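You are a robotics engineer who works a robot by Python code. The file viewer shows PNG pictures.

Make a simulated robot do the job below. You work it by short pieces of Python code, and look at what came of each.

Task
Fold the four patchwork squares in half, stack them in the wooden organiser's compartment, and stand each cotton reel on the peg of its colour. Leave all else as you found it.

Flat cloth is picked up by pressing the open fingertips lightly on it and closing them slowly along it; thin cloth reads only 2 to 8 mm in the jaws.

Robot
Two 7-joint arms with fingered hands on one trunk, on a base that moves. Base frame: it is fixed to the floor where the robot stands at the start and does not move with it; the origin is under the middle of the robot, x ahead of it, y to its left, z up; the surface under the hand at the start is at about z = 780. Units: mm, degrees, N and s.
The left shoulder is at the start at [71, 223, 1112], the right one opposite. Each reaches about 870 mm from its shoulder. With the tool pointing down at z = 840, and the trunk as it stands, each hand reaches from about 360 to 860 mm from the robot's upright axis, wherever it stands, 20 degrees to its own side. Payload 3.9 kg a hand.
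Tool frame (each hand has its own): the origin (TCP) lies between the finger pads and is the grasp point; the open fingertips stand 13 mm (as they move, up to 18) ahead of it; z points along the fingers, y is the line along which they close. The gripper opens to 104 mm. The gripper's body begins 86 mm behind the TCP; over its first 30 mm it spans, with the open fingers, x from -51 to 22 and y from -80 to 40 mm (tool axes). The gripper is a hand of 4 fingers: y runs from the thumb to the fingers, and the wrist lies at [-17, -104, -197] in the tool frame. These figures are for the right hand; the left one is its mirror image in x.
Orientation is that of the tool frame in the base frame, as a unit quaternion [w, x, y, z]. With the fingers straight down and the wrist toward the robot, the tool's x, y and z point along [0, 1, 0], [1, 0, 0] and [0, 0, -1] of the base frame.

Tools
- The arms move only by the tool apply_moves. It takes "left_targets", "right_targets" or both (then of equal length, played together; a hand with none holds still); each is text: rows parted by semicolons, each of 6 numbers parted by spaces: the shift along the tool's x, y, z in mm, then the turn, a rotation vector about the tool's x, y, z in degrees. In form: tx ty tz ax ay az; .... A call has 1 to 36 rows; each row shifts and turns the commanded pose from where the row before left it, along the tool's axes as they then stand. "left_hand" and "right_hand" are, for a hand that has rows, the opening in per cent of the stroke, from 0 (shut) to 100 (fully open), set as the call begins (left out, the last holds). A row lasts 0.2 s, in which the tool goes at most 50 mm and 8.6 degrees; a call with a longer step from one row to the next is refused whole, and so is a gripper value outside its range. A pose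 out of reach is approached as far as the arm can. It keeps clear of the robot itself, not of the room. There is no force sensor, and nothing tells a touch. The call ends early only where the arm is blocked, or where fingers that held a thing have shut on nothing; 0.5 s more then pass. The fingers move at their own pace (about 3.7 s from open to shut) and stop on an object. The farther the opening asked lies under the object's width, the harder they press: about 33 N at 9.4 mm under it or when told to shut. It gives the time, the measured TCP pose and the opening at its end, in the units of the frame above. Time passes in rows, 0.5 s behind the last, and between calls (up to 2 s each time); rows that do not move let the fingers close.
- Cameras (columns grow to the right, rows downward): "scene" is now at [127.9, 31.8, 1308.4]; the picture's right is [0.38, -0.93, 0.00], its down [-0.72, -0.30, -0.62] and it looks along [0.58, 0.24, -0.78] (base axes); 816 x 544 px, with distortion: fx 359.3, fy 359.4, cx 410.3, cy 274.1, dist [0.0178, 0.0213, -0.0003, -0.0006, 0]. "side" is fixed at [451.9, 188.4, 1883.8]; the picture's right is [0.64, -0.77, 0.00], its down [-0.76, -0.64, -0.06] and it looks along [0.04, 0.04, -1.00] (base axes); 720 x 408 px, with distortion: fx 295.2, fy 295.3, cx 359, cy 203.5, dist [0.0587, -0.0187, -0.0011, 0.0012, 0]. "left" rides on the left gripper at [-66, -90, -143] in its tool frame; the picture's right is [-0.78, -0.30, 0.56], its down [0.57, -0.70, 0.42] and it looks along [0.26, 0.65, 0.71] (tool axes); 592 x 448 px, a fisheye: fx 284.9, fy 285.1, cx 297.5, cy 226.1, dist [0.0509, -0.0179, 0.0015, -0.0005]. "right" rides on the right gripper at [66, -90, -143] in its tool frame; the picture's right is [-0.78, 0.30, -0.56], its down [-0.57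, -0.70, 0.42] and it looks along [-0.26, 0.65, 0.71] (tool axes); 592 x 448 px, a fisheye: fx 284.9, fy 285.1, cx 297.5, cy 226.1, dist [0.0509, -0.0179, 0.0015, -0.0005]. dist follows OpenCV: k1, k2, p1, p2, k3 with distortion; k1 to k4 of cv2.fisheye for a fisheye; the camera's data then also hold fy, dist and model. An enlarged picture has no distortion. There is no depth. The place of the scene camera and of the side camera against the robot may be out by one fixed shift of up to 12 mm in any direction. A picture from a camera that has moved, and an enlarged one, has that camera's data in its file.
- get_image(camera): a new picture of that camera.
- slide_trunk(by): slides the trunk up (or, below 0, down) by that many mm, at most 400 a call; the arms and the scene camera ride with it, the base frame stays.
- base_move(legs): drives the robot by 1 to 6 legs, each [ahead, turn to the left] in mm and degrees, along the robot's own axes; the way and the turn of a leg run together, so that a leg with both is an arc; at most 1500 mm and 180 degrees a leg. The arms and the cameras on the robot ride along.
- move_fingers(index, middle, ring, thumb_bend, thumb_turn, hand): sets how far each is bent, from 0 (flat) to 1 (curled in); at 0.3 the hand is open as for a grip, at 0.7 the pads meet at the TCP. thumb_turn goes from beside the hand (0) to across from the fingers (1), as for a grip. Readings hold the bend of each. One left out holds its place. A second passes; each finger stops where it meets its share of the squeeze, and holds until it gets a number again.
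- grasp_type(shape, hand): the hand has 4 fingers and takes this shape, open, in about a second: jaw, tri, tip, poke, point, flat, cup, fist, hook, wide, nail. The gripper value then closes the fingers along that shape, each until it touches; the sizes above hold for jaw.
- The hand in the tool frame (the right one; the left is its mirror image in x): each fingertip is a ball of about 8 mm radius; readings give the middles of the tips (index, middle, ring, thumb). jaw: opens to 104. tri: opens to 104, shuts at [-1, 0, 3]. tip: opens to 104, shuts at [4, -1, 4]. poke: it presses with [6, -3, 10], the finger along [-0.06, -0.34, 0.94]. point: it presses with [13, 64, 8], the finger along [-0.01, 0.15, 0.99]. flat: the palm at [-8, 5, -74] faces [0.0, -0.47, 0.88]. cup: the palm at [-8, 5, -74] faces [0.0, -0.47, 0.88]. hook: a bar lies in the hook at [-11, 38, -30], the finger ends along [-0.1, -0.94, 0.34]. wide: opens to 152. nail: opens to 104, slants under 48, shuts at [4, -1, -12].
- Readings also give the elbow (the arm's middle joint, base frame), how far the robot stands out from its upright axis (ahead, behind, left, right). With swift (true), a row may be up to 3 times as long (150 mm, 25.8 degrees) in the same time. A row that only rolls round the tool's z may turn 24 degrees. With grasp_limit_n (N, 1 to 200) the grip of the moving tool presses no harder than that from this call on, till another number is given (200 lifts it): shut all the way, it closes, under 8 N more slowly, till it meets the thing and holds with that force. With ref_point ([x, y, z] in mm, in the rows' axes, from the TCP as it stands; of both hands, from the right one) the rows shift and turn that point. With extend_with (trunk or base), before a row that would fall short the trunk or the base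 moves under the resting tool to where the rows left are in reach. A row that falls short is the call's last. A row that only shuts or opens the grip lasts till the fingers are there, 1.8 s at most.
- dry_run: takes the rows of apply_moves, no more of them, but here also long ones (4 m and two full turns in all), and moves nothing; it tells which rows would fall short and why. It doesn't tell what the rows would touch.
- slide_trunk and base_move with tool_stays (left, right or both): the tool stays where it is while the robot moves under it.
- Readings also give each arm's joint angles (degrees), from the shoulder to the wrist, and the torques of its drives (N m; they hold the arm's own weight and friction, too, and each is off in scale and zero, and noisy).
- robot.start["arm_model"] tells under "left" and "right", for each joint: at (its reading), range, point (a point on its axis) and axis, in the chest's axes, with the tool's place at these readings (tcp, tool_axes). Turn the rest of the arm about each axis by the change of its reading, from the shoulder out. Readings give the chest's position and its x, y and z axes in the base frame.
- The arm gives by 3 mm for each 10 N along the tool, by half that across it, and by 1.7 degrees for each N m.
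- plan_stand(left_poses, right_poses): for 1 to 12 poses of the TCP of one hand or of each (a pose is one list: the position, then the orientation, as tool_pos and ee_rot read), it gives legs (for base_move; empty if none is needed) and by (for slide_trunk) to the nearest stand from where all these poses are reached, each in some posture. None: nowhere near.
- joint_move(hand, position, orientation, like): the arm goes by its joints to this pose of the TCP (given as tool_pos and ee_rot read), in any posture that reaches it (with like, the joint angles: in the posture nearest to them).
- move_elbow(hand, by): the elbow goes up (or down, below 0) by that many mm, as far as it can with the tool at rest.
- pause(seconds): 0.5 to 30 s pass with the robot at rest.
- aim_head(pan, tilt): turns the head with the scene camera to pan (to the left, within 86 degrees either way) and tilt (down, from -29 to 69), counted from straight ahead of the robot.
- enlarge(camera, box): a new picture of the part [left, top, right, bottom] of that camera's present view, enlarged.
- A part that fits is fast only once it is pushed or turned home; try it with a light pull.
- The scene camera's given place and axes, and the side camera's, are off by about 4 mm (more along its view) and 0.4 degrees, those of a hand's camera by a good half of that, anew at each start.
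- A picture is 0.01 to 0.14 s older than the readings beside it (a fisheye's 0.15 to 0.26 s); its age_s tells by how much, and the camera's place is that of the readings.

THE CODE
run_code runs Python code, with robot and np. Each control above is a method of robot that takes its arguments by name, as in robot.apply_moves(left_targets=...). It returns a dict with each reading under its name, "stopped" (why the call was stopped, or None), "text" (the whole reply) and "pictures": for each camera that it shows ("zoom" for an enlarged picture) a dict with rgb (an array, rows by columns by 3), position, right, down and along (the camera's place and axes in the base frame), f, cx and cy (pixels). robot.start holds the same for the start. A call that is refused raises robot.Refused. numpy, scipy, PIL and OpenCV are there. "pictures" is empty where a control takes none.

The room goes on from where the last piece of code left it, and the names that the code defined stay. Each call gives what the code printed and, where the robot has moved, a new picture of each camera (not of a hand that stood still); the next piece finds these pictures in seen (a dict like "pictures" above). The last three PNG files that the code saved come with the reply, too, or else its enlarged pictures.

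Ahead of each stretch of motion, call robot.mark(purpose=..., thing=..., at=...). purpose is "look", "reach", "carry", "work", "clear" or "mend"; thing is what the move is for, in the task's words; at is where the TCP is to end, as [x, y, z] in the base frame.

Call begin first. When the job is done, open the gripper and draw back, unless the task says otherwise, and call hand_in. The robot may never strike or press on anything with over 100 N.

Request:
begin()

```text
The code runs in /workdir/runs/start0.
clock: 0.0
left_tool_pos: [403.0, 414.0, 985.4]
left_ee_rot: [0.003, 0.708, 0.706, 0.003]
left_width: 103.7
left_shape: jaw
left_bend: [0.3, 0.3, 0.3, 0.3, 0.98]
left_fingertips: [[-11.6, 59.0, 3.5], [11.1, 60.1, 4.0], [35.1, 60.3, 0.5], [-0.5, -60.3, 0.7]]
left_joint angles: [2.2, 35.3, 35.2, 141.2, 51.1, -113.1, 10.0]
left_joint torques: [6.47, 8.58, 3.86, 3.87, -0.54, 0.69, 0.02]
left_elbow: [104.9, 404.0, 887.0]
right_tool_pos: [509.8, -71.6, 997.6]
right_ee_rot: [-0.001, 0.708, 0.706, -0.004]
right_width: 103.7
right_shape: jaw
right_bend: [0.3, 0.3, 0.3, 0.3, 0.98]
right_fingertips: [[12.3, 59.1, 3.1], [-10.7, 59.6, 3.6], [-35.2, 58.8, 0.3], [-0.7, -60.0, 1.5]]
right_joint angles: [62.6, 54.1, -36.7, 115.5, -124.2, 98.8, -120.4]
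right_joint torques: [14.61, 4.3, 8.05, 0.02, -0.06, -0.46, 0.0]
right_elbow: [314.1, -399.0, 1084.0]
trunk travel left (down, up): [-565.0, 375.0]
robot x, y, heading: [-3.7, -3.9, 0.1]
stands out: [590.0, 240.0, 480.0, 470.0]
chest position: [0.1, 0.2, 1112.3]
chest axes: [[1.0, 0.0, -0.0001], [0.0, 1.0, -0.0001], [0.0001, 0.0001, 1.0]]
head pan, tilt: [22.2, 51.4]
at 0 s; pictures: scene, right, left, side
```

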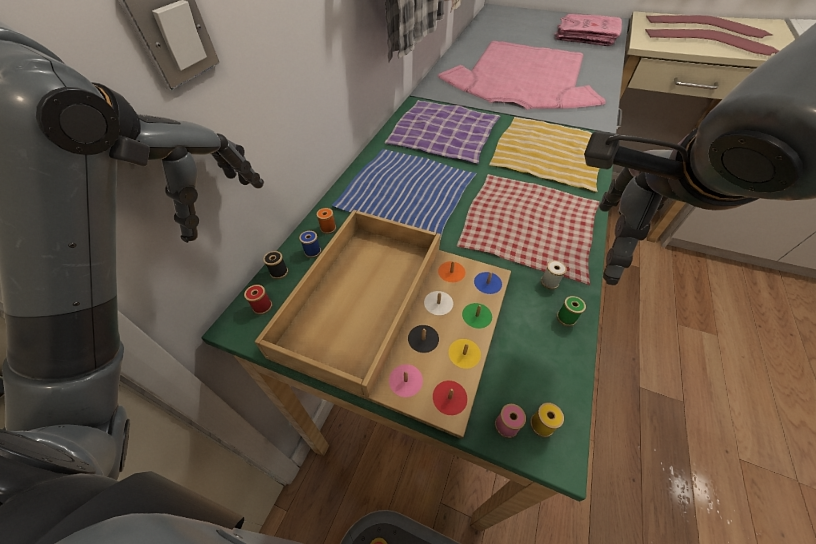

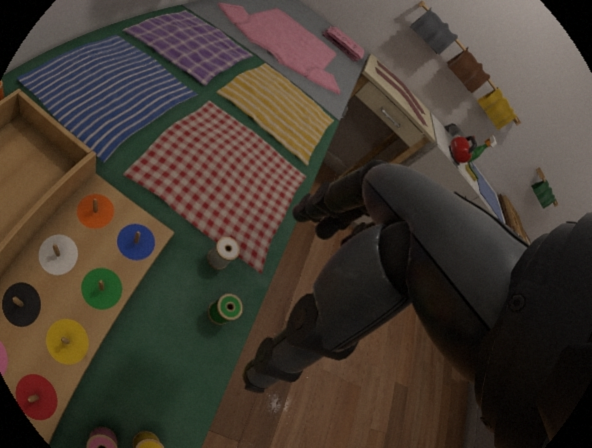

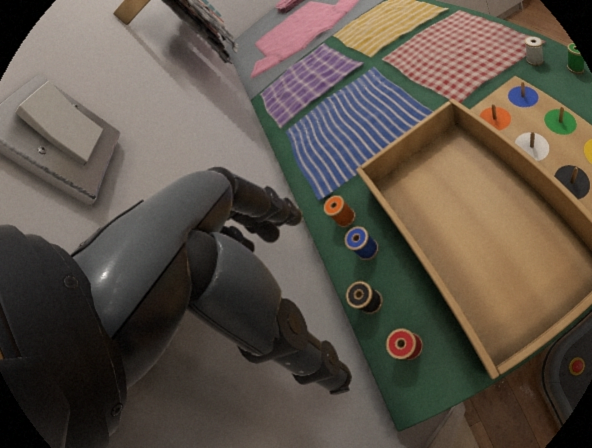

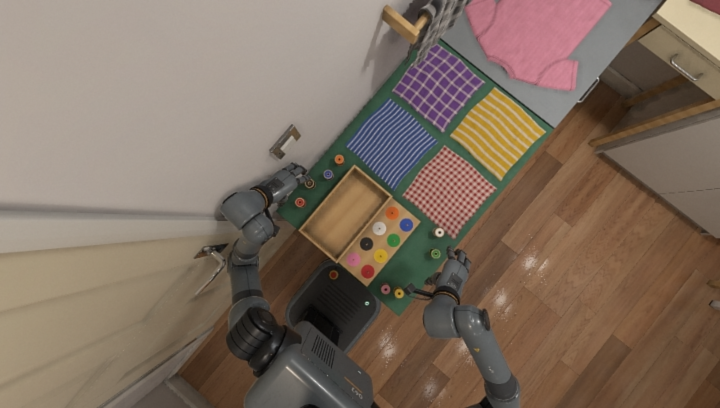

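```python
import pprint
s=robot.start
for k,v in s.items():
    if k in('pictures',): 
        for c,p in v.items():
            print(c,{a:(b if a!='rgb' else b.shape) for a,b in p.items()})
    elif k=='text': pass
    else: print(k,v)
a=robot.enlarge(camera='scene',box=[220,180,620,460])
b=robot.enlarge(camera='scene',box=[320,80,640,300])
c=robot.enlarge(camera='side',box=[260,20,580,330])
print({k:(v if k!='rgb' else v.shape) for k,v in a['pictures']['zoom'].items()})
```

```text
stopped None
clock 0.0
left_tool_pos [403.0, 414.0, 985.4]
left_ee_rot [0.003, 0.708, 0.706, 0.003]
left_width 103.7
left_shape jaw
left_bend [0.3, 0.3, 0.3, 0.3, 0.98]
left_fingertips [[-11.6, 59.0, 3.5], [11.1, 60.1, 4.0], [35.1, 60.3, 0.5], [-0.5, -60.3, 0.7]]
left_joint angles [2.2, 35.3, 35.2, 141.2, 51.1, -113.1, 10.0]
left_joint torques [6.47, 8.58, 3.86, 3.87, -0.54, 0.69, 0.02]
left_elbow [104.9, 404.0, 887.0]
right_tool_pos [509.8, -71.6, 997.6]
right_ee_rot [-0.001, 0.708, 0.706, -0.004]
right_width 103.7
right_shape jaw
right_bend [0.3, 0.3, 0.3, 0.3, 0.98]
right_fingertips [[12.3, 59.1, 3.1], [-10.7, 59.6, 3.6], [-35.2, 58.8, 0.3], [-0.7, -60.0, 1.5]]
right_joint angles [62.6, 54.1, -36.7, 115.5, -124.2, 98.8, -120.4]
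right_joint torques [14.61, 4.3, 8.05, 0.02, -0.06, -0.46, 0.0]
right_elbow [314.1, -399.0, 1084.0]
trunk travel left (down, up) [-565.0, 375.0]
robot x, y, heading [-3.7, -3.9, 0.1]
stands out [590.0, 240.0, 480.0, 470.0]
chest position [0.1, 0.2, 1112.3]
chest axes [[1.0, 0.0, -0.0001], [0.0, 1.0, -0.0001], [0.0001, 0.0001, 1.0]]
head pan, tilt [22.2, 51.4]
scene {'position': array([ 127.9,   31.8, 1308.4]), 'right': array([ 0.3781, -0.9258,  0.    ]), 'down': array([-0.7233, -0.2954, -0.6242]), 'along': array([ 0.5778,  0.236 , -0.7813]), 'f': 359.3, 'cx': 410.3, 'cy': 274.1, 'fy': 359.4, 'dist': array([ 0.0178,  0.0213, -0.0003, -0.0006,  0.    ]), 'model': 'radial', 'age_s': 0.047, 'rgb': (544, 816, 3)}
right {'position': array([ 420.5,   -4.4, 1142.2]), 'right': array([ 0.2961, -0.7749,  0.5583]), 'down': array([-0.7069, -0.571 , -0.4174]), 'along': array([ 0.6422, -0.2711, -0.7169]), 'f': 284.9, 'cx': 297.5, 'cy': 226.1, 'fy': 285.1, 'dist': array([ 0.0509, -0.0179,  0.0015, -0.0005]), 'model': 'fisheye', 'age_s': 0.199, 'rgb': (448, 592, 3)}
left {'position': array([ 310.9,  348.3, 1128.9]), 'right': array([-0.2947, -0.7751, -0.5588]), 'down': array([-0.6951,  0.5752, -0.4313]), 'along': array([ 0.6558,  0.2612, -0.7084]), 'f': 284.9, 'cx': 297.5, 'cy': 226.1, 'fy': 285.1, 'dist': array([ 0.0509, -0.0179,  0.0015, -0.0005]), 'model': 'fisheye', 'age_s': 0.217, 'rgb': (448, 592, 3)}
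side {'position': array([ 451.9,  188.4, 1883.8]), 'right': array([ 0.6441, -0.765 ,  0.    ]), 'down': array([-0.7637, -0.643 , -0.0582]), 'along': array([ 0.0445,  0.0375, -0.9983]), 'f': 295.2, 'cx': 359.0, 'cy': 203.5, 'fy': 295.3, 'dist': array([ 0.0587, -0.0187, -0.0011,  0.0012,  0.    ]), 'model': 'radial', 'age_s': 0.041, 'rgb': (408, 720, 3)}
arm_model {'left': {'at': [2.17, 35.3, 35.21, 141.23, 51.11, -113.12, 10.01], 'range': [[-66.0, 170.0], [-23.0, 147.0], [-147.0, 147.0], [2.0, 144.0], [-164.0, 164.0], [-115.0, 115.0], [-172.0, 172.0]], 'point': [[69.8, 153.5, 0.1], [70.6, 223.0, 0.1], [73.8, 273.1, -70.6], [105.2, 403.8, -224.9], [176.9, 407.6, -137.6], [296.5, 430.8, 69.0], [330.0, 430.7, 25.3]], 'axis': [[0.0, -0.9553, -0.2956], [0.9993, -0.0112, 0.0364], [-0.0362, -0.5777, 0.8155], [0.5858, -0.6734, -0.451], [-0.4788, 0.1615, -0.863], [-0.1412, -0.9843, -0.1058], [-0.6089, 0.0021, 0.7933]], 'slides': [False, False, False, False, False, False, False], 'tcp': [402.7, 413.6, -126.7], 'tool_axes': [[0.0034, 1.0, 0.0], [1.0, -0.0034, 0.0089], [0.0089, 0.0, -1.0]]}, 'right': {'at': [62.61, 54.08, -36.73, 115.53, -124.16, 98.77, -120.45], 'range': [[-66.0, 170.0], [-23.0, 147.0], [-147.0, 147.0], [2.0, 144.0], [-164.0, 164.0], [-115.0, 115.0], [-172.0, 172.0]], 'point': [[69.8, -153.6, 0.1], [88.1, -219.9, 10.7], [149.7, -279.0, -4.4], [313.9, -398.7, -28.3], [376.1, -316.2, 17.6], [406.4, -87.4, 82.8], [439.2, -87.7, 38.7]], 'axis': [[0.0, -0.9554, 0.2955], [-0.4599, -0.2623, -0.8483], [0.7101, -0.6823, -0.174], [-0.1522, -0.39, 0.9081], [0.3142, 0.8521, 0.4186], [-0.6899, 0.5078, -0.5159], [0.5966, -0.0047, -0.8025]], 'slides': [False, False, False, False, False, False, False], 'tcp': [509.7, -71.6, -114.4], 'tool_axes': [[0.0038, 1.0, -0.003], [1.0, -0.0038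, -0.0065], [-0.0065, -0.003, -1.0]]}}
{'position': array([ 127.9,   31.8, 1308.4]), 'right': array([ 0.3781, -0.9258,  0.    ]), 'down': array([-0.7233, -0.2954, -0.6242]), 'along': array([ 0.5778,  0.236 , -0.7813]), 'f': 698.6, 'cx': 389.2, 'cy': 182.5, 'age_s': 0.047, 'rgb': (542, 816, 3)}
at 0 s; pictures: 002_zoom.png, 003_zoom.png, 004_zoom.png
```

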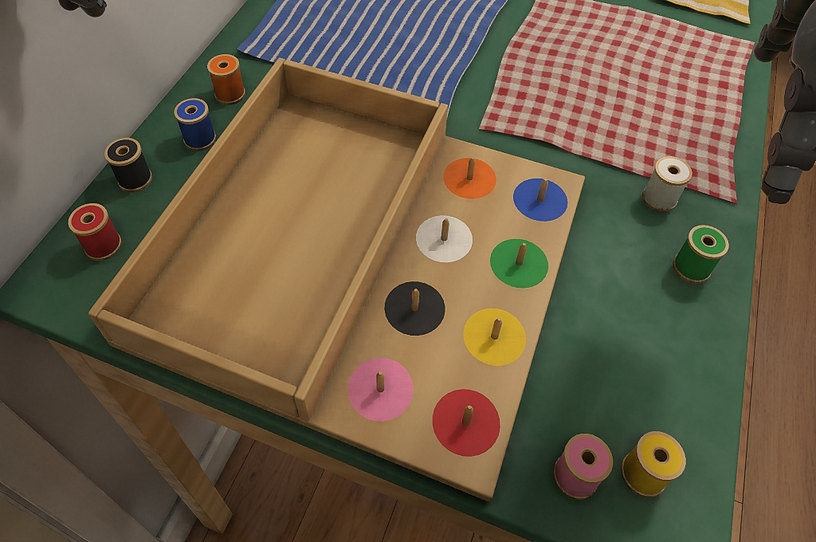

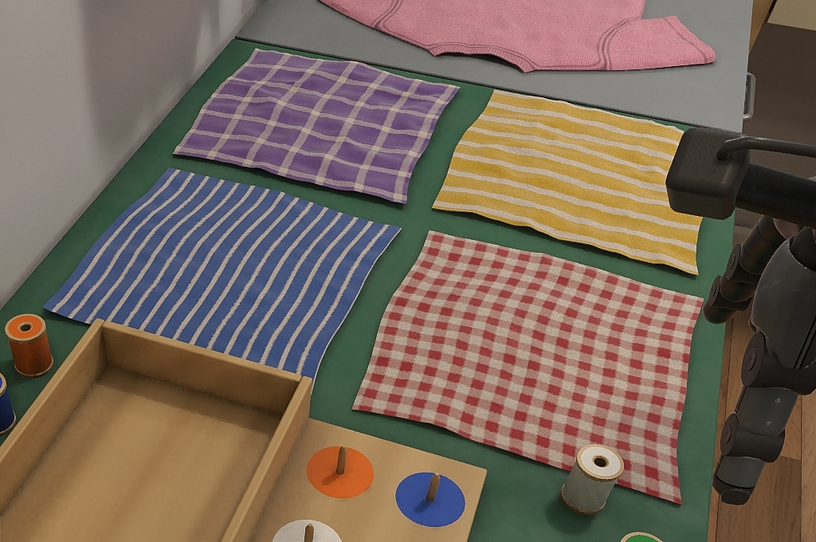

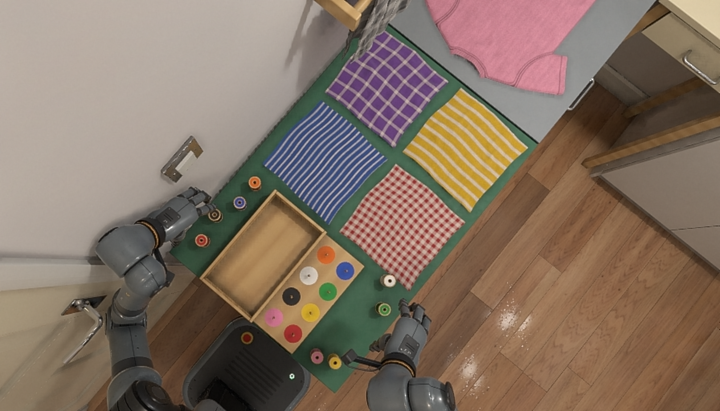

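```python
import cv2, numpy as np
from PIL import Image, ImageDraw
from scipy.spatial.transform import Rotation as Rot
np.set_printoptions(precision=1,suppress=True,linewidth=160)
def camR(p):
    R=np.array([p['right'],p['down'],p['along']],float)
    u,s_,vt=np.linalg.svd(R); return u@vt
def proj(p,X):
    X=np.atleast_2d(np.array(X,float))
    Xc=(X-np.array(p['position']))@camR(p).T
    fx=p['f'];fy=p.get('fy',fx)
    m=p.get('model',None)
    if m=='fisheye':
        r=np.hypot(Xc[:,0],Xc[:,1]);th=np.arctan2(r,Xc[:,2]);k=p['dist']
        td=th*(1+k[0]*th**2+k[1]*th**4+k[2]*th**6+k[3]*th**8)
        x=Xc[:,0]/np.maximum(r,1e-9)*td;y=Xc[:,1]/np.maximum(r,1e-9)*td
    else:
        x=Xc[:,0]/Xc[:,2];y=Xc[:,1]/Xc[:,2]
        if m=='radial':
            k1,k2,p1,p2,k3=p['dist'];r2=x*x+y*y;d=1+k1*r2+k2*r2**2+k3*r2**3
            x,y=x*d+2*p1*x*y+p2*(r2+2*x*x),y*d+p1*(r2+2*y*y)+2*p2*x*y
        bad=Xc[:,2]<=0; x=np.where(bad,1e4,x)
    return np.c_[fx*x+p['cx'],fy*y+p['cy']]
def ray(p,uv):
    fx=p['f'];fy=p.get('fy',fx);m=p.get('model',None)
    x=(uv[0]-p['cx'])/fx;y=(uv[1]-p['cy'])/fy
    if m=='fisheye':
        td=np.hypot(x,y);th=td;k=p['dist']
        for _ in range(30): th=td/(1+k[0]*th**2+k[1]*th**4+k[2]*th**6+k[3]*th**8)
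        d=np.array([x/max(td,1e-9)*np.sin(th),y/max(td,1e-9)*np.sin(th),np.cos(th)])
    else:
        if m=='radial':
            k1,k2,p1,p2,k3=p['dist'];x0,y0=x,y
            for _ in range(30):
                r2=x*x+y*y;dd=1+k1*r2+k2*r2**2+k3*r2**3
                x,y=(x0-2*p1*x*y-p2*(r2+2*x*x))/dd,(y0-p1*(r2+2*y*y)-2*p2*x*y)/dd
        d=np.array([x,y,1.])
    d=camR(p).T@d;return d/np.linalg.norm(d)
def hit(p,uv,z):
    d=ray(p,uv);o=np.array(p['position'],float);return o+d*(z-o[2])/d[2]
def tri(obs):
    A=np.zeros((3,3));b=np.zeros(3)
    for p,uv in obs:
        d=ray(p,uv);M=np.eye(3)-np.outer(d,d);A+=M;b+=M@np.array(p['position'])
    X=np.linalg.solve(A,b)
    res=[np.linalg.norm(np.cross(ray(p,uv),X-np.array(p['position']))) for p,uv in obs]
    return X,np.array(res)
def ortho(p,z,x0,x1,y0,y1,sc=1.0,grid=50,name=None):
    # image up = +x, image left = +y
    H=int((x1-x0)*sc);W=int((y1-y0)*sc)
    rr,cc=np.mgrid[0:H,0:W]
    X=np.c_[(x1-rr/sc).ravel(),(y1-cc/sc).ravel(),np.full(H*W,z)]
    uv=proj(p,X).astype(np.float32).reshape(H,W,2)
    im=cv2.remap(np.ascontiguousarray(p['rgb']),uv[...,0],uv[...,1],cv2.INTER_CUBIC)
    im=Image.fromarray(im);d=ImageDraw.Draw(im,'RGBA')
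    if grid:
        for x in np.arange(np.ceil(x0/grid)*grid,x1,grid):
            r=(x1-x)*sc;d.line([0,r,W,r],fill=(255,255,255,70));d.text((1,r),str(int(x)),fill=(0,255,255,255))
        for y in np.arange(np.ceil(y0/grid)*grid,y1,grid):
            c=(y1-y)*sc;d.line([c,0,c,H],fill=(255,255,255,70));d.text((c+1,1),str(int(y)),fill=(0,255,255,255))
    if name: im.save(name)
    return im
P0=robot.start['pictures']
ortho(P0['scene'],780,200,1200,-200,600,0.9,name='o1.png')
ortho(P0['side'],780,200,1200,-200,600,0.9,name='o2.png')
i1=ortho(P0['left'],780,200,1200,-200,600,0.7);i2=ortho(P0['right'],780,200,1200,-200,600,0.7)
im=Image.new('RGB',(i1.width*2,i1.height));im.paste(i1,(0,0));im.paste(i2,(i1.width,0));im.save('o3.png')
```

```text
at 0 s; pictures: o1.png, o2.png, o3.png
```

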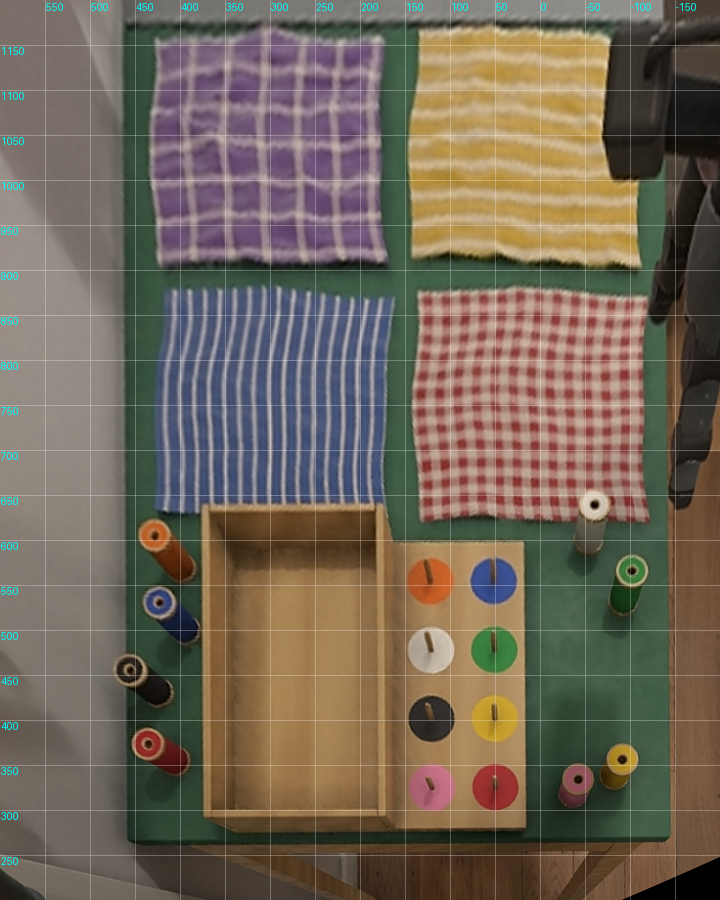

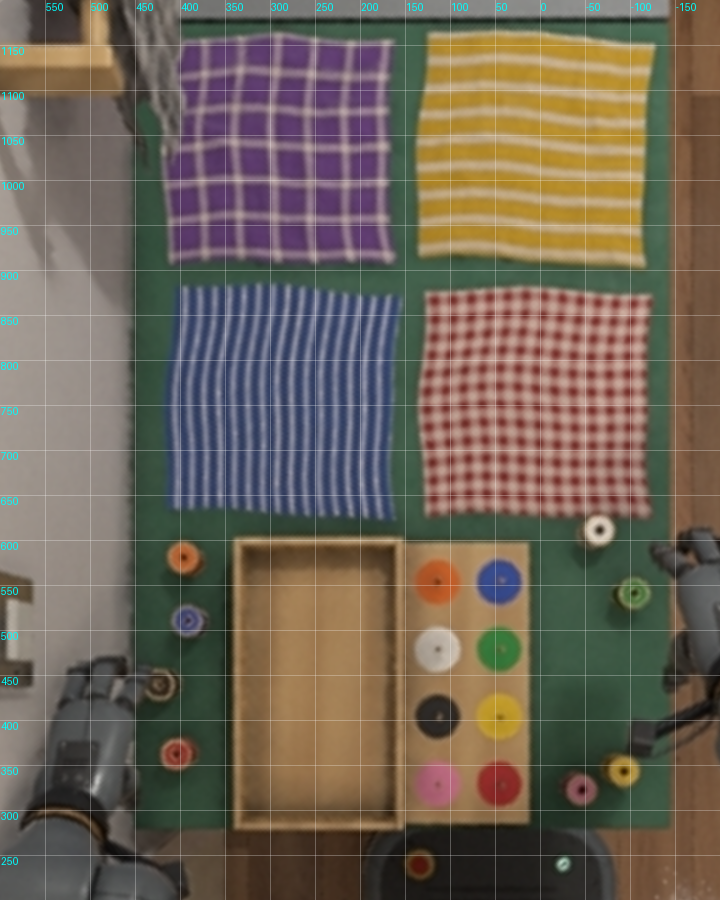

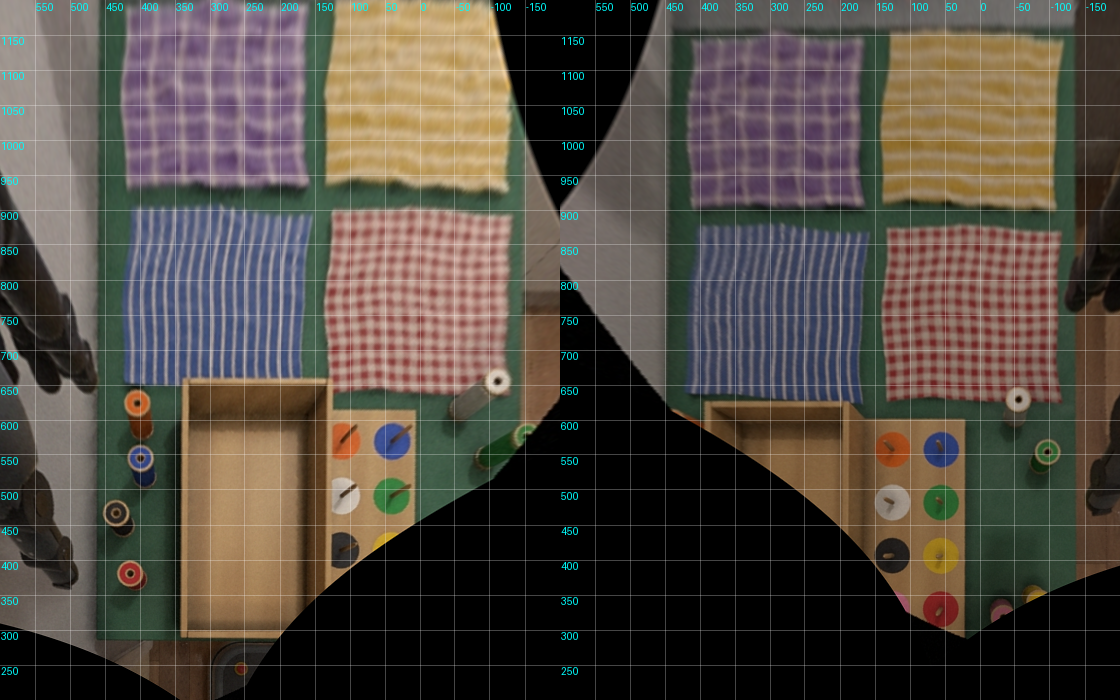

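```python
ortho(P0['side'],0,-700,2300,-2000,1000,0.33,grid=200,name='o1.png')
ortho(P0['scene'],0,-700,2300,-2000,1000,0.33,grid=200,name='o2.png')
Image.fromarray(P0['side']['rgb']).resize((1440,816),Image.LANCZOS).save('o3.png')
```

```text
at 0 s; pictures: o1.png, o2.png, o3.png
```

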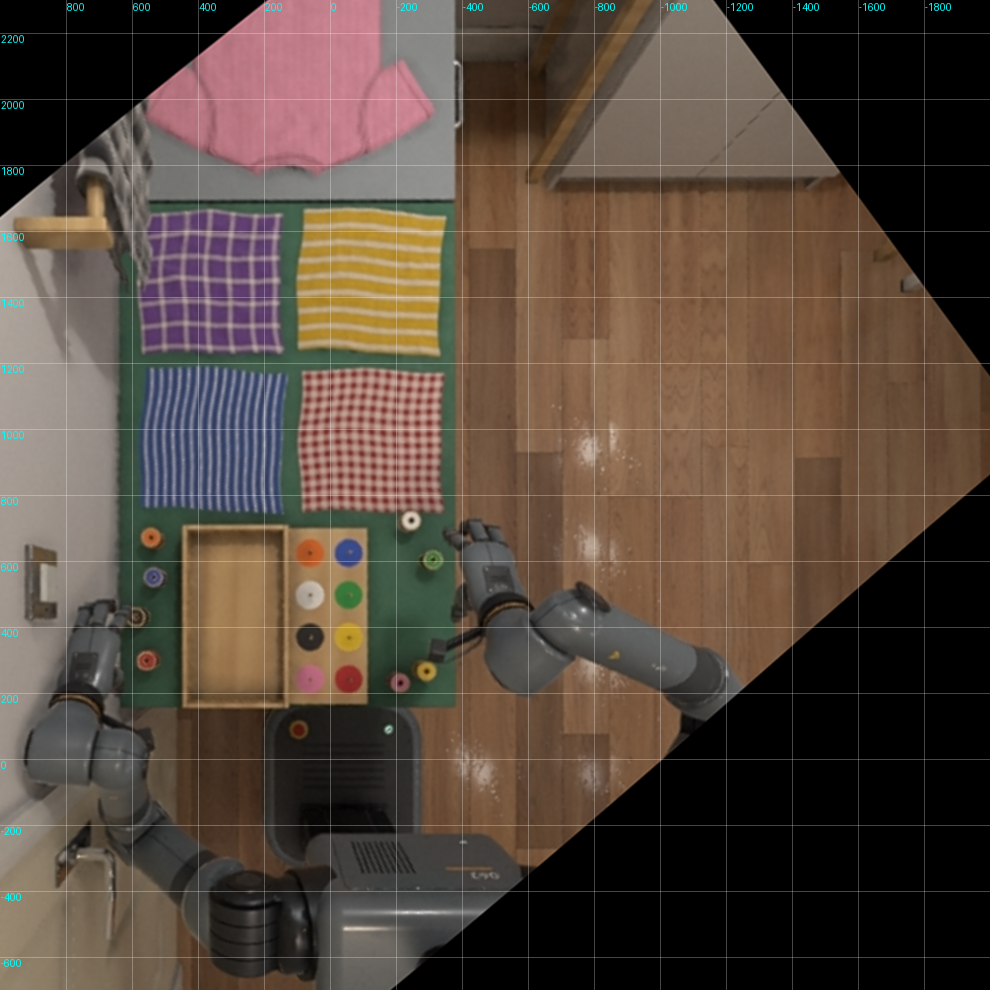

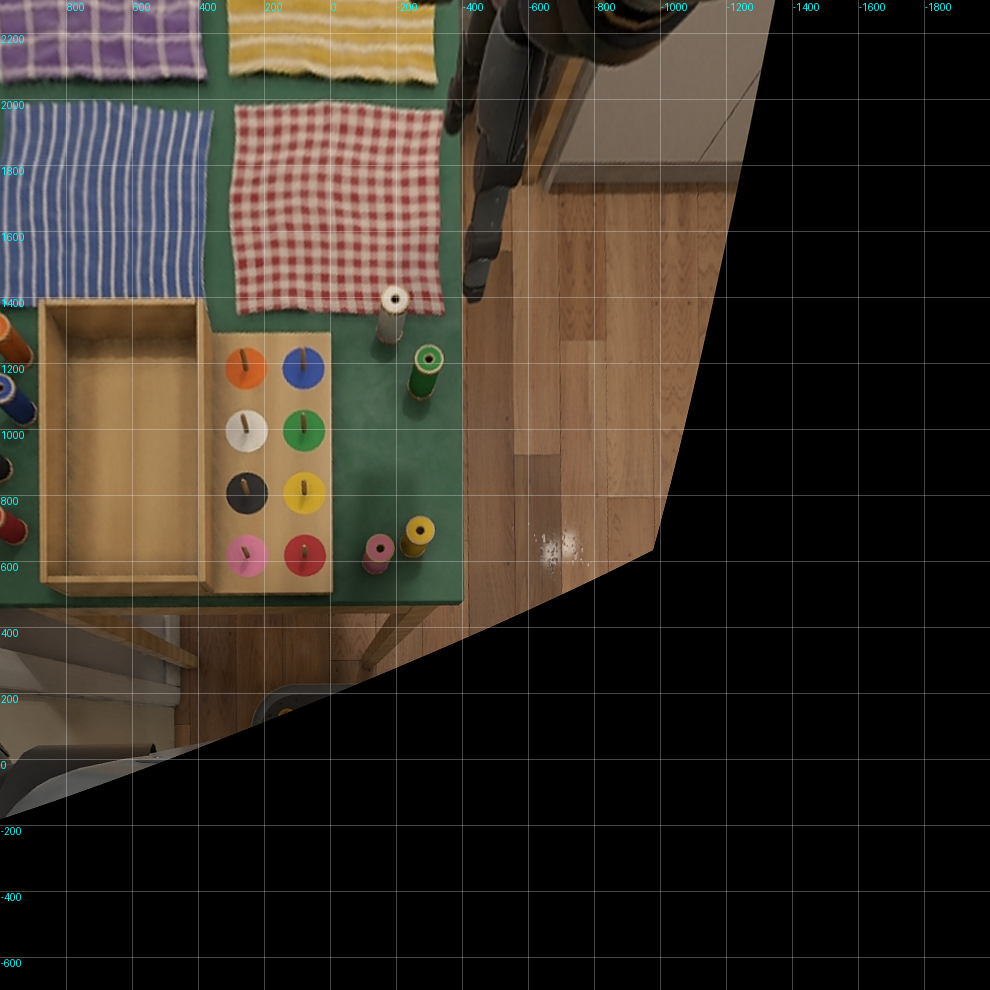

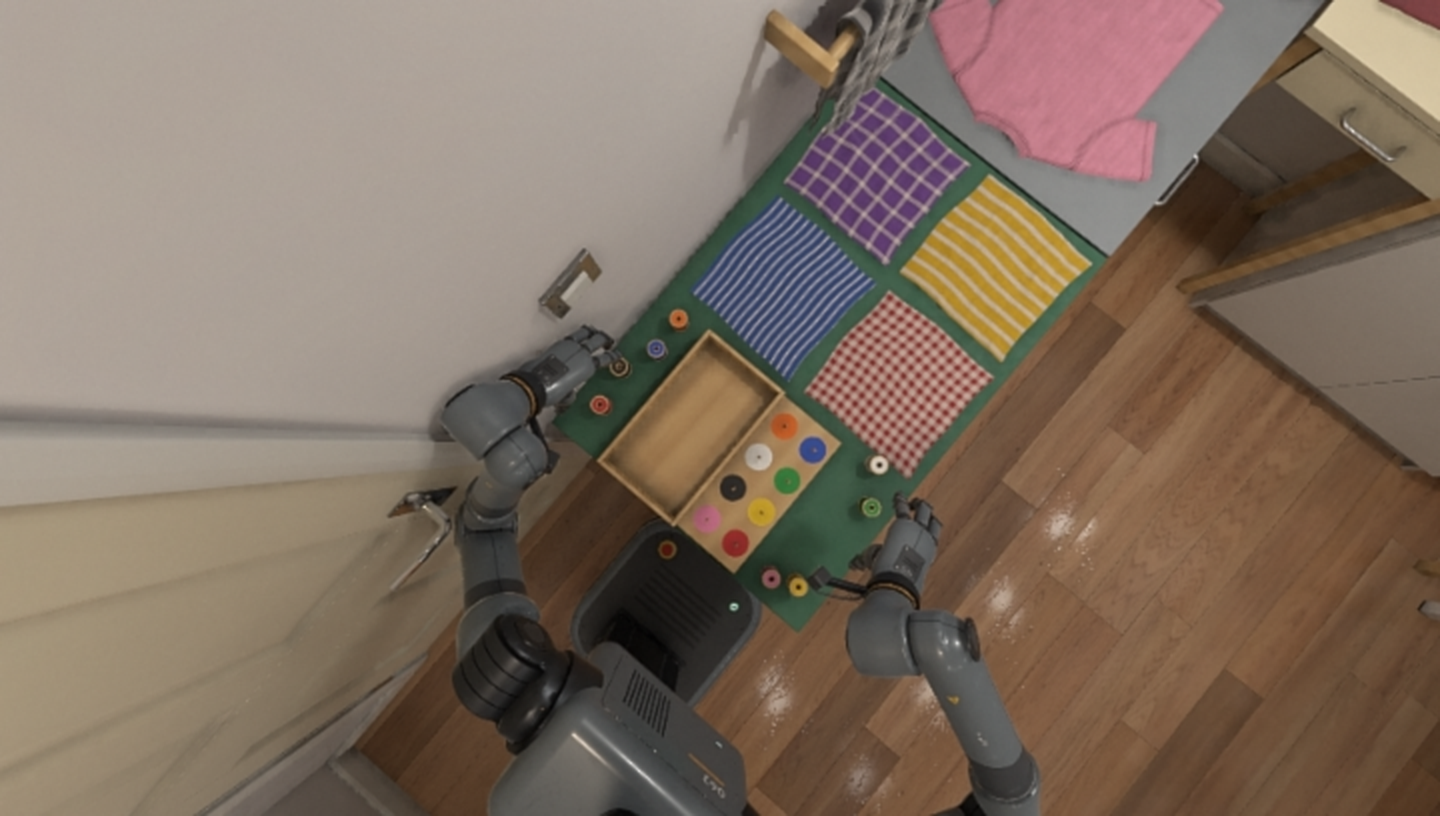

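```python
Z={}
def zoom(cam,box,key=None):
    r=robot.enlarge(camera=cam,box=[int(v) for v in box]);p=r['pictures']['zoom']
    if key: Z[key]=p
    return p
zoom('scene',[230,195,366,325],'s_leftreels')
zoom('scene',[375,245,525,445],'s_pegs')
zoom('scene',[480,250,620,445],'s_rightreels')
```

```text
at 0 s; pictures: 005_zoom.png, 006_zoom.png, 007_zoom.png
```

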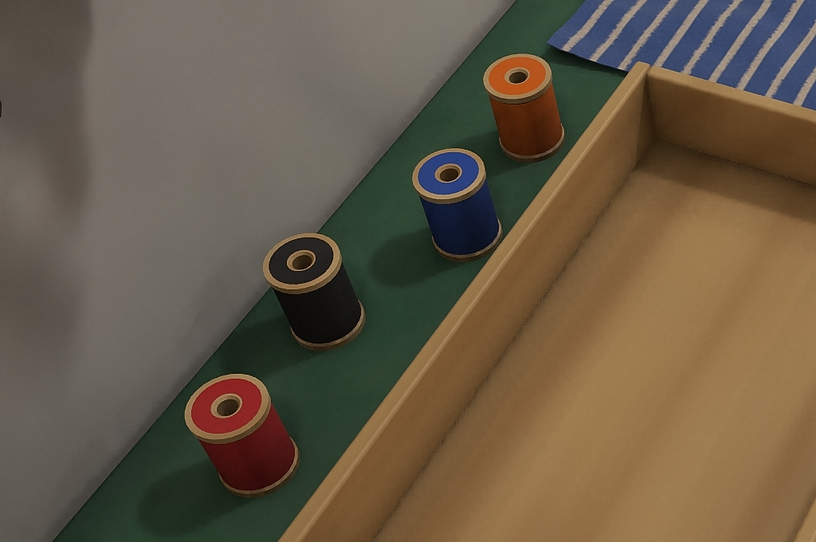

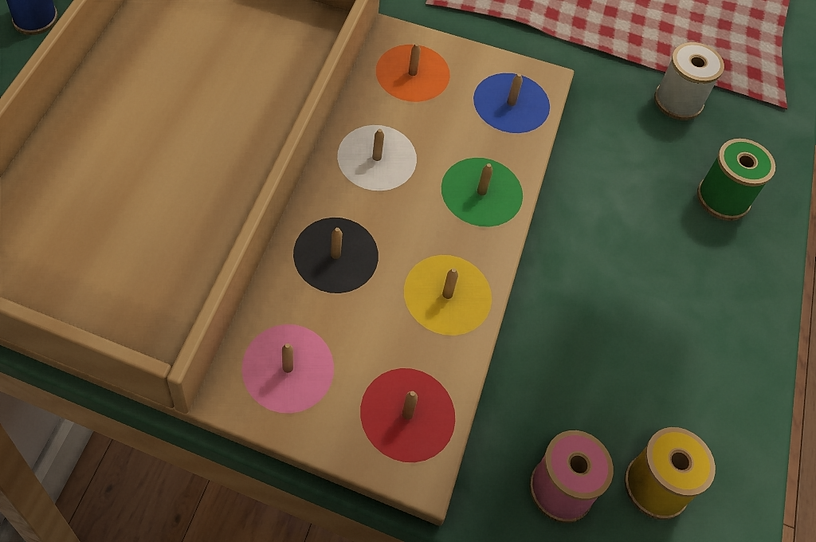

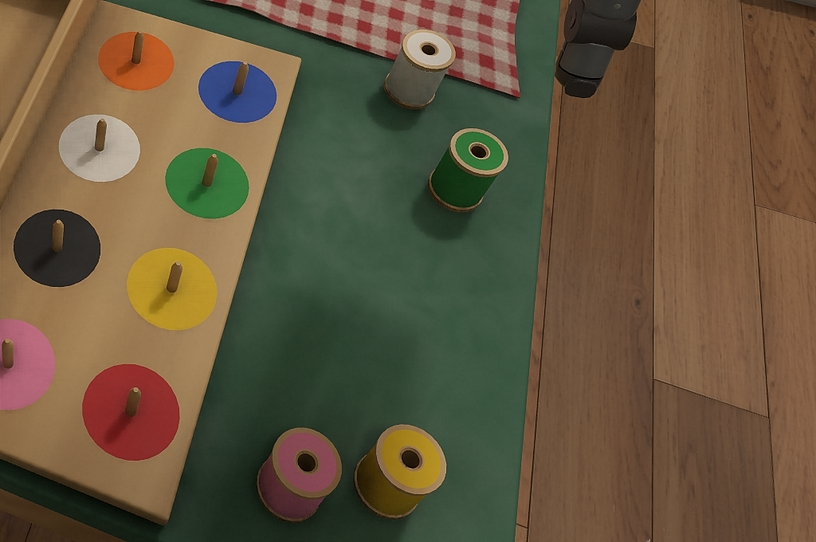

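```python
zoom('side',[170,170,330,330],'d_handle')
zoom('side',[360,0,500,110],'d_scarf')
zoom('scene',[340,0,520,130],'s_scarf')
```

```text
at 0 s; pictures: 008_zoom.png, 009_zoom.png, 010_zoom.png
```

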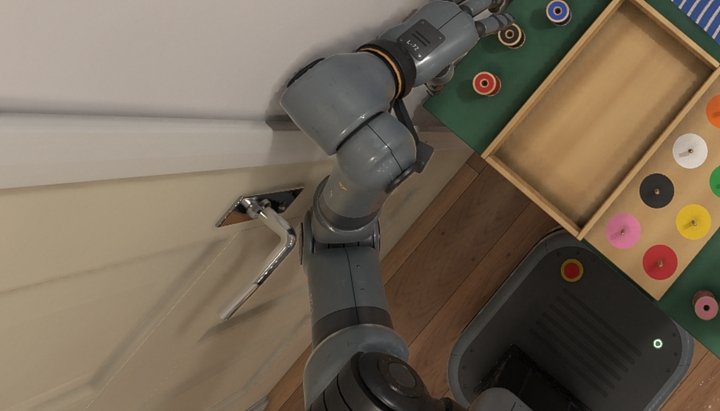

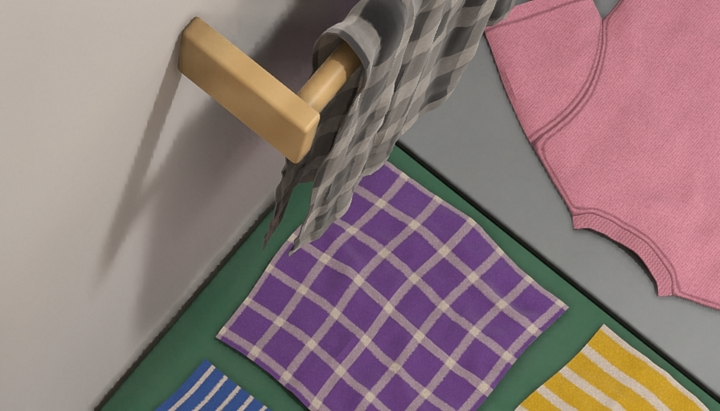

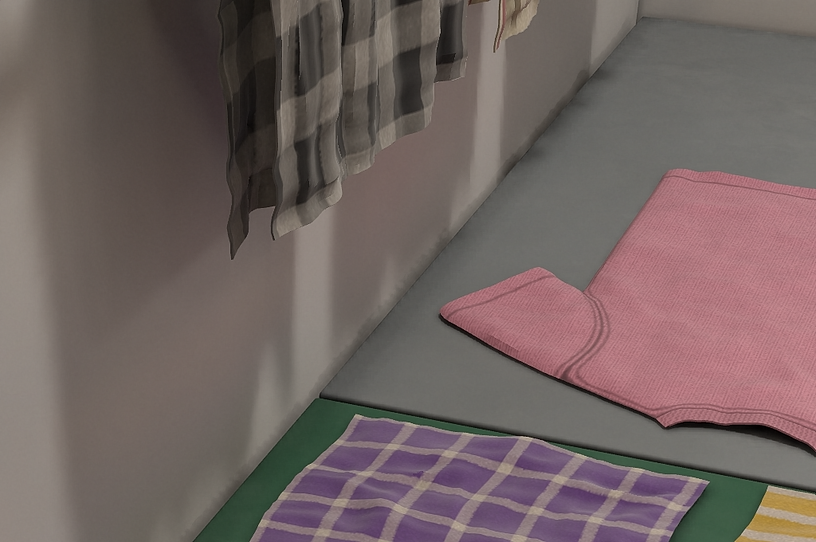

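```python
print('scarf tips',tri([(Z['s_scarf'],(233,260)),(Z['d_scarf'],(265,247))]),tri([(Z['s_scarf'],(274,240)),(Z['d_scarf'],(291,255))]))
# door handle on plane y
def hity(p,uv,y):
    d=ray(p,uv);o=np.array(p['position'],float);return o+d*(y-o[1])/d[1]
for y in (460,470,480,490):
    h=hity(Z['d_handle'],(248,205),y);print(y,h,hit(Z['d_handle'],(291,238),h[2]),hit(Z['d_handle'],(224,316),h[2]))
    h=hity(Z['d_scarf'],(190,30),y);print('   rail',h,hit(Z['d_scarf'],(310,140),h[2]))
print('switch',tri([(P0['scene'],(178,35)),(P0['left'],(60,120)),(P0['side'],(288,143))]))
print('door sill',hit(Z['d_handle'],(476,152),0),hit(Z['d_handle'],(268,396),0))
zoom('side',[285,145,365,220],'d_left');zoom('side',[340,200,450,300],'d_pegs');zoom('left',[310,180,440,380],'l_reels')
```

```text
scarf tips (array([906.9, 393.7, 975.6]), array([6.2, 6.2])) (array([909.3, 371.1, 987.6]), array([6.6, 6.6]))
460 [ 118.6  460.  1048.2] [ 122.1  400.8 1048.2] [  13.6  400.7 1048.2]
   rail [ 868.3  460.  1209.4] [ 861.8  358.7 1209.4]
470 [ 106.3  470.  1017.4] [ 110.   408.6 1017.4] [  -2.5  408.5 1017.4]
   rail [ 883.6  470.  1184.6] [ 876.8  364.9 1184.6]
480 [ 94.1 480.  986.7] [ 97.9 416.4 986.7] [-18.7 416.4 986.7]
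   rail [ 899.   480.  1159.7] [ 891.9  371.2 1159.7]
490 [ 81.8 490.  955.9] [ 85.7 424.2 955.9] [-34.8 424.2 955.9]
   rail [ 914.3  490.  1134.9] [ 907.   377.5 1134.9]
switch (array([ 480.1,  456.7, 1145.6]), array([9.1, 1.4, 7.9]))
door sill [157.4 458.7   0. ] [-609.3  459.1    0. ]
at 0 s; pictures: 011_zoom.png, 012_zoom.png, 013_zoom.png
```

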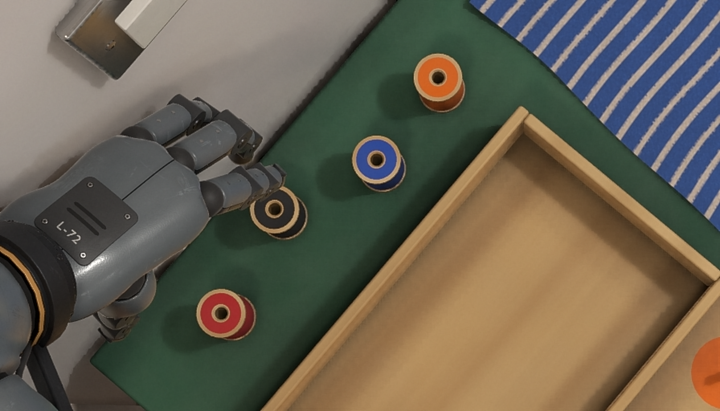

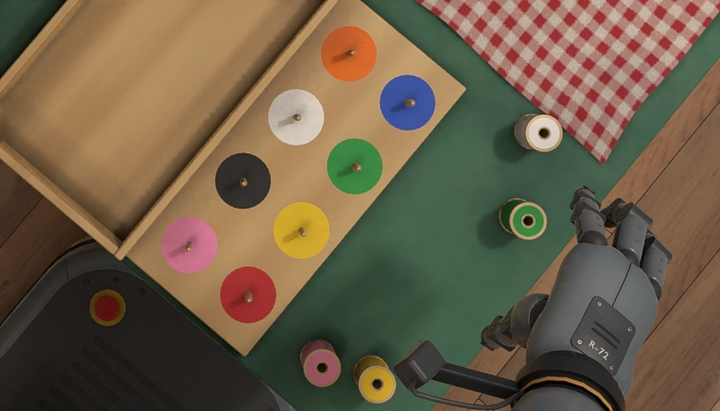

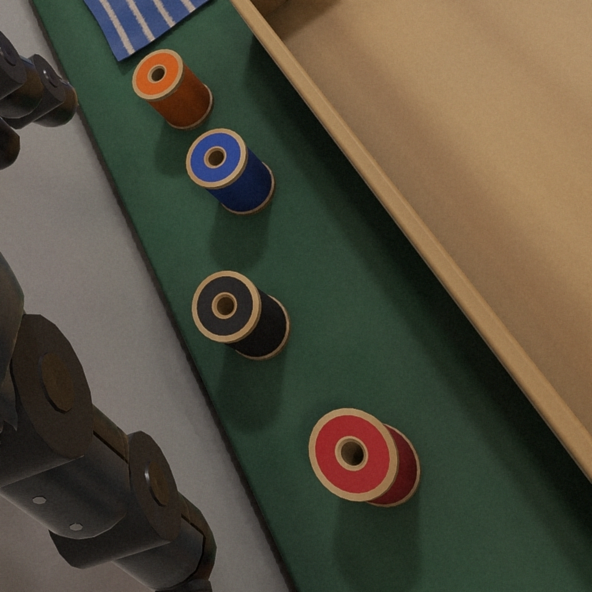

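```python
from scipy.optimize import least_squares
AM=robot.start['arm_model']
def q2R(q): return Rot.from_quat([q[1],q[2],q[3],q[0]]).as_matrix()
def R2q(R):
    x,y,z,w=Rot.from_matrix(R).as_quat();return [float(w),float(x),float(y),float(z)]
def fk(hand,q):
    m=AM[hand];R=np.eye(3);t=np.zeros(3);pts=[]
    for i in range(7):
        p=np.array(m['point'][i]);a=np.array(m['axis'][i]);a=a/np.linalg.norm(a)
        pts.append(R@p+t)
        Ri=Rot.from_rotvec(a*np.radians(q[i]-m['at'][i])).as_matrix()
        t=R@(p-Ri@p)+t;R=R@Ri
    return R@np.array(m['tcp'])+t,R@np.array(m['tool_axes']).T,np.array(pts)
S=dict(robot.start)
for h in('left','right'):
    print(h,fk(h,S[h+'_joint angles'])[0],fk(h,S[h+'_joint angles'])[2]+S['chest position'])
robot.mark(purpose='look',thing='floor beside the table, where the robot will drive',at=S['right_tool_pos'])
r=robot.aim_head(pan=-75,tilt=45)
print(r['text'])
```

```text
left [ 402.9  413.6 -126.6] [[  69.9  153.7 1112.4]
 [  70.7  223.2 1112.4]
 [  74.   273.3 1041.7]
 [ 105.5  404.   887.4]
 [ 177.2  407.8  974.7]
 [ 296.7  431.1 1181.3]
 [ 330.3  431.  1137.6]]
right [ 510.1  -72.  -114.3] [[  69.9 -153.4 1112.4]
 [  88.2 -219.7 1123. ]
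 [ 149.8 -278.8 1107.9]
 [ 313.9 -398.6 1084. ]
 [ 376.2 -316.2 1130. ]
 [ 406.7  -87.4 1195.2]
 [ 439.6  -87.8 1151.1]]
clock: 2.1
left_tool_pos: [402.9, 414.0, 985.4]
left_ee_rot: [0.003, 0.708, 0.706, 0.003]
left_width: 103.7
left_shape: jaw
left_bend: [0.3, 0.3, 0.3, 0.3, 0.98]
left_fingertips: [[-11.6, 59.0, 3.5], [11.1, 60.1, 4.0], [35.1, 60.3, 0.5], [-0.5, -60.3, 0.7]]
left_joint angles: [2.2, 35.3, 35.2, 141.2, 51.1, -113.1, 10.0]
left_joint torques: [6.38, 8.34, 3.56, 3.56, -0.5, 0.7, -0.04]
left_elbow: [104.9, 404.0, 887.0]
right_tool_pos: [509.8, -71.6, 997.6]
right_ee_rot: [-0.001, 0.708, 0.706, -0.004]
right_width: 103.7
right_shape: jaw
right_bend: [0.3, 0.3, 0.3, 0.3, 0.98]
right_fingertips: [[12.3, 59.1, 3.1], [-10.7, 59.6, 3.6], [-35.2, 58.8, 0.3], [-0.7, -60.0, 1.5]]
right_joint angles: [62.6, 54.1, -36.7, 115.5, -124.2, 98.8, -120.4]
right_joint torques: [14.37, 4.87, 7.91, -0.27, -0.03, -0.36, 0.05]
right_elbow: [314.1, -399.0, 1084.0]
trunk travel left (down, up): [-565.0, 375.0]
robot x, y, heading: [-3.7, -3.9, 0.1]
stands out: [590.0, 240.0, 480.0, 470.0]
chest position: [0.0, 0.2, 1112.3]
chest axes: [[1.0, 0.0, -0.0001], [0.0, 1.0, -0.0001], [0.0001, 0.0001, 1.0]]
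head pan, tilt: [-74.9, 44.9]
at 2 s; pictures: scene, side
```

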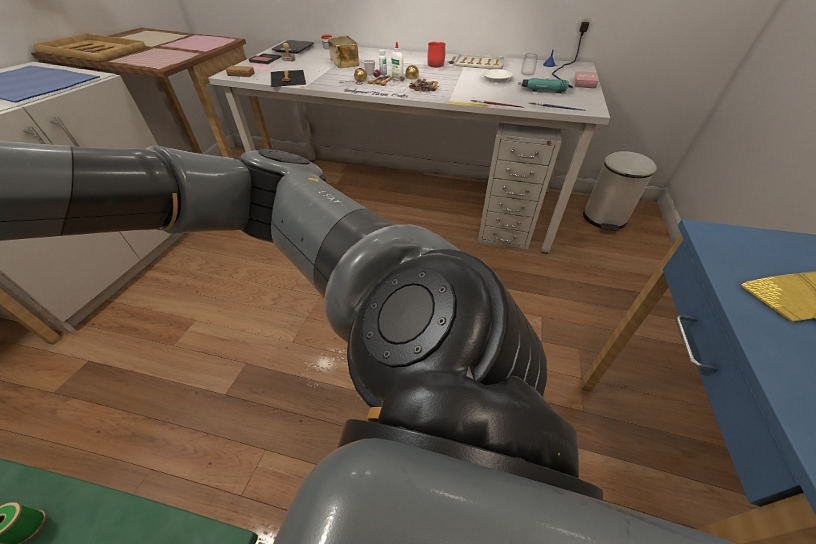

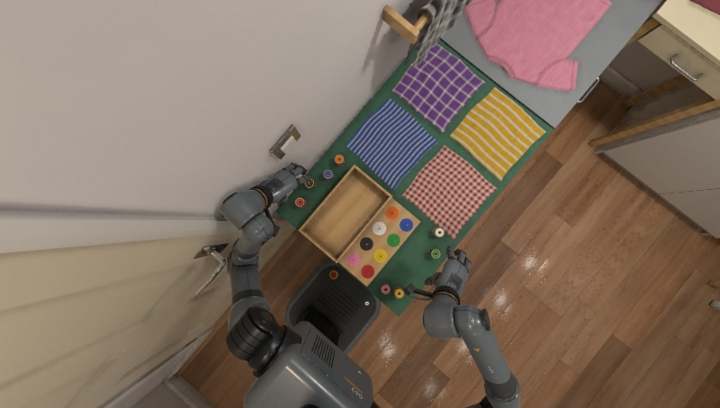

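```python
p=seen['scene'];P1=p
print(p['position'],p['along'])
print('blue leg foot',hit(p,(587,388),0))
for z in(740,780,820):print('blue top',z,hit(p,(681,221),z),hit(p,(815,505),z),hit(p,(815,238),z))
print('white legs',hit(p,(545,252),0),hit(p,(480,240),0),hit(p,(68,332),0),hit(p,(185,236),0))
print('white top',hit(p,(608,121),780),hit(p,(210,80),780))
ortho(p,0,-1200,2000,-2600,400,0.3,grid=200,name='o1.png')
```

```text
[  73.9  -87.6 1318.3] [ 0.2 -0.7 -0.7]
blue leg foot [-415.1 -934.6    0. ]
blue top 740 [ -409.7 -1023.7   740. ] [-407.9 -368.4  740. ] [ -682.9 -1020.3   740. ]
blue top 780 [-376.2 -959.   780. ] [-374.6 -349.   780. ] [-630.6 -955.8  780. ]
blue top 820 [-342.8 -894.2  820. ] [-341.2 -329.6  820. ] [-578.2 -891.3  820. ]
white legs [ -254.2 -1725.2     0. ] [  105.2 -1736.1     0. ] [1762.  -630.6    0. ] [ 1748.  -1324.9     0. ]
white top [ -272.1 -1554.3   780. ] [ 1393.4 -1555.9   780. ]
at 2 s; pictures: o1.png
```

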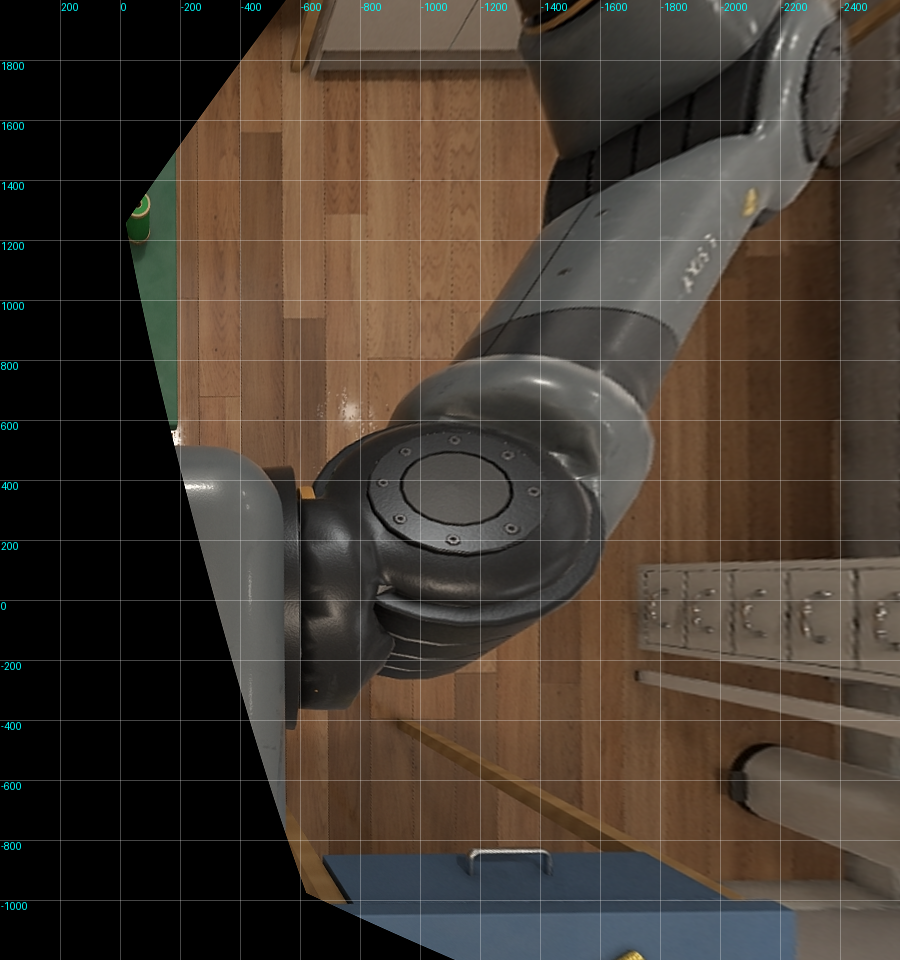

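```python
def upd(r):
    global S
    for k,v in r.items():
        if k not in('pictures',): S[k]=v
    return r
upd(r)
def pose(h): return np.array(S[h+'_tool_pos'],float),q2R(S[h+'_ee_rot'])
def rows_from(poses,start):
    p0,R0=start;out=[]
    for p,R in poses:
        t=R0.T@(np.array(p)-p0);a=np.degrees(Rot.from_matrix(R0.T@R).as_rotvec())
        out.append(' '.join('%.3f'%v for v in np.r_[t,a]));p0,R0=np.array(p,float),R
    return '; '.join(out)
def down(yaw=0,pitch=0,roll=0):
    # yaw: direction of tool y in the base xy plane; pitch>0 tips the fingers forward; roll about tool y
    R=np.array([[0,1,0],[1,0,0],[0,0,-1.]]).T
    return Rot.from_euler('z',yaw,degrees=True).as_matrix()@R@Rot.from_euler('x',-pitch,degrees=True).as_matrix()@Rot.from_euler('y',roll,degrees=True).as_matrix()
print(down(0,20))
p,R=pose('left')
ps=[(p+(np.array([510,130,1000])-p)*k/8,down(0)) for k in range(1,9)]
d=robot.dry_run(left_targets=rows_from(ps,(p,R)))
print({k:v for k,v in d.items()})
```

```text
[[ 0.   0.9  0.3]
 [ 1.   0.   0. ]
 [ 0.   0.3 -0.9]]
{'stopped': None, 'text': 'every row is in reach\nleft fingertips at the last pose, as now bent (base frame): [[569.0, 118.0, 997.0], [570.0, 141.0, 996.0], [570.0, 165.0, 1000.0], [450.0, 130.0, 999.0]]', 'every row is in reach': '', 'left fingertips at the last pose, as now bent (base frame)': [[569.0, 118.0, 997.0], [570.0, 141.0, 996.0], [570.0, 165.0, 1000.0], [450.0, 130.0, 999.0]], 'pictures': {}}
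at 2 s; pictures: scene, side
```

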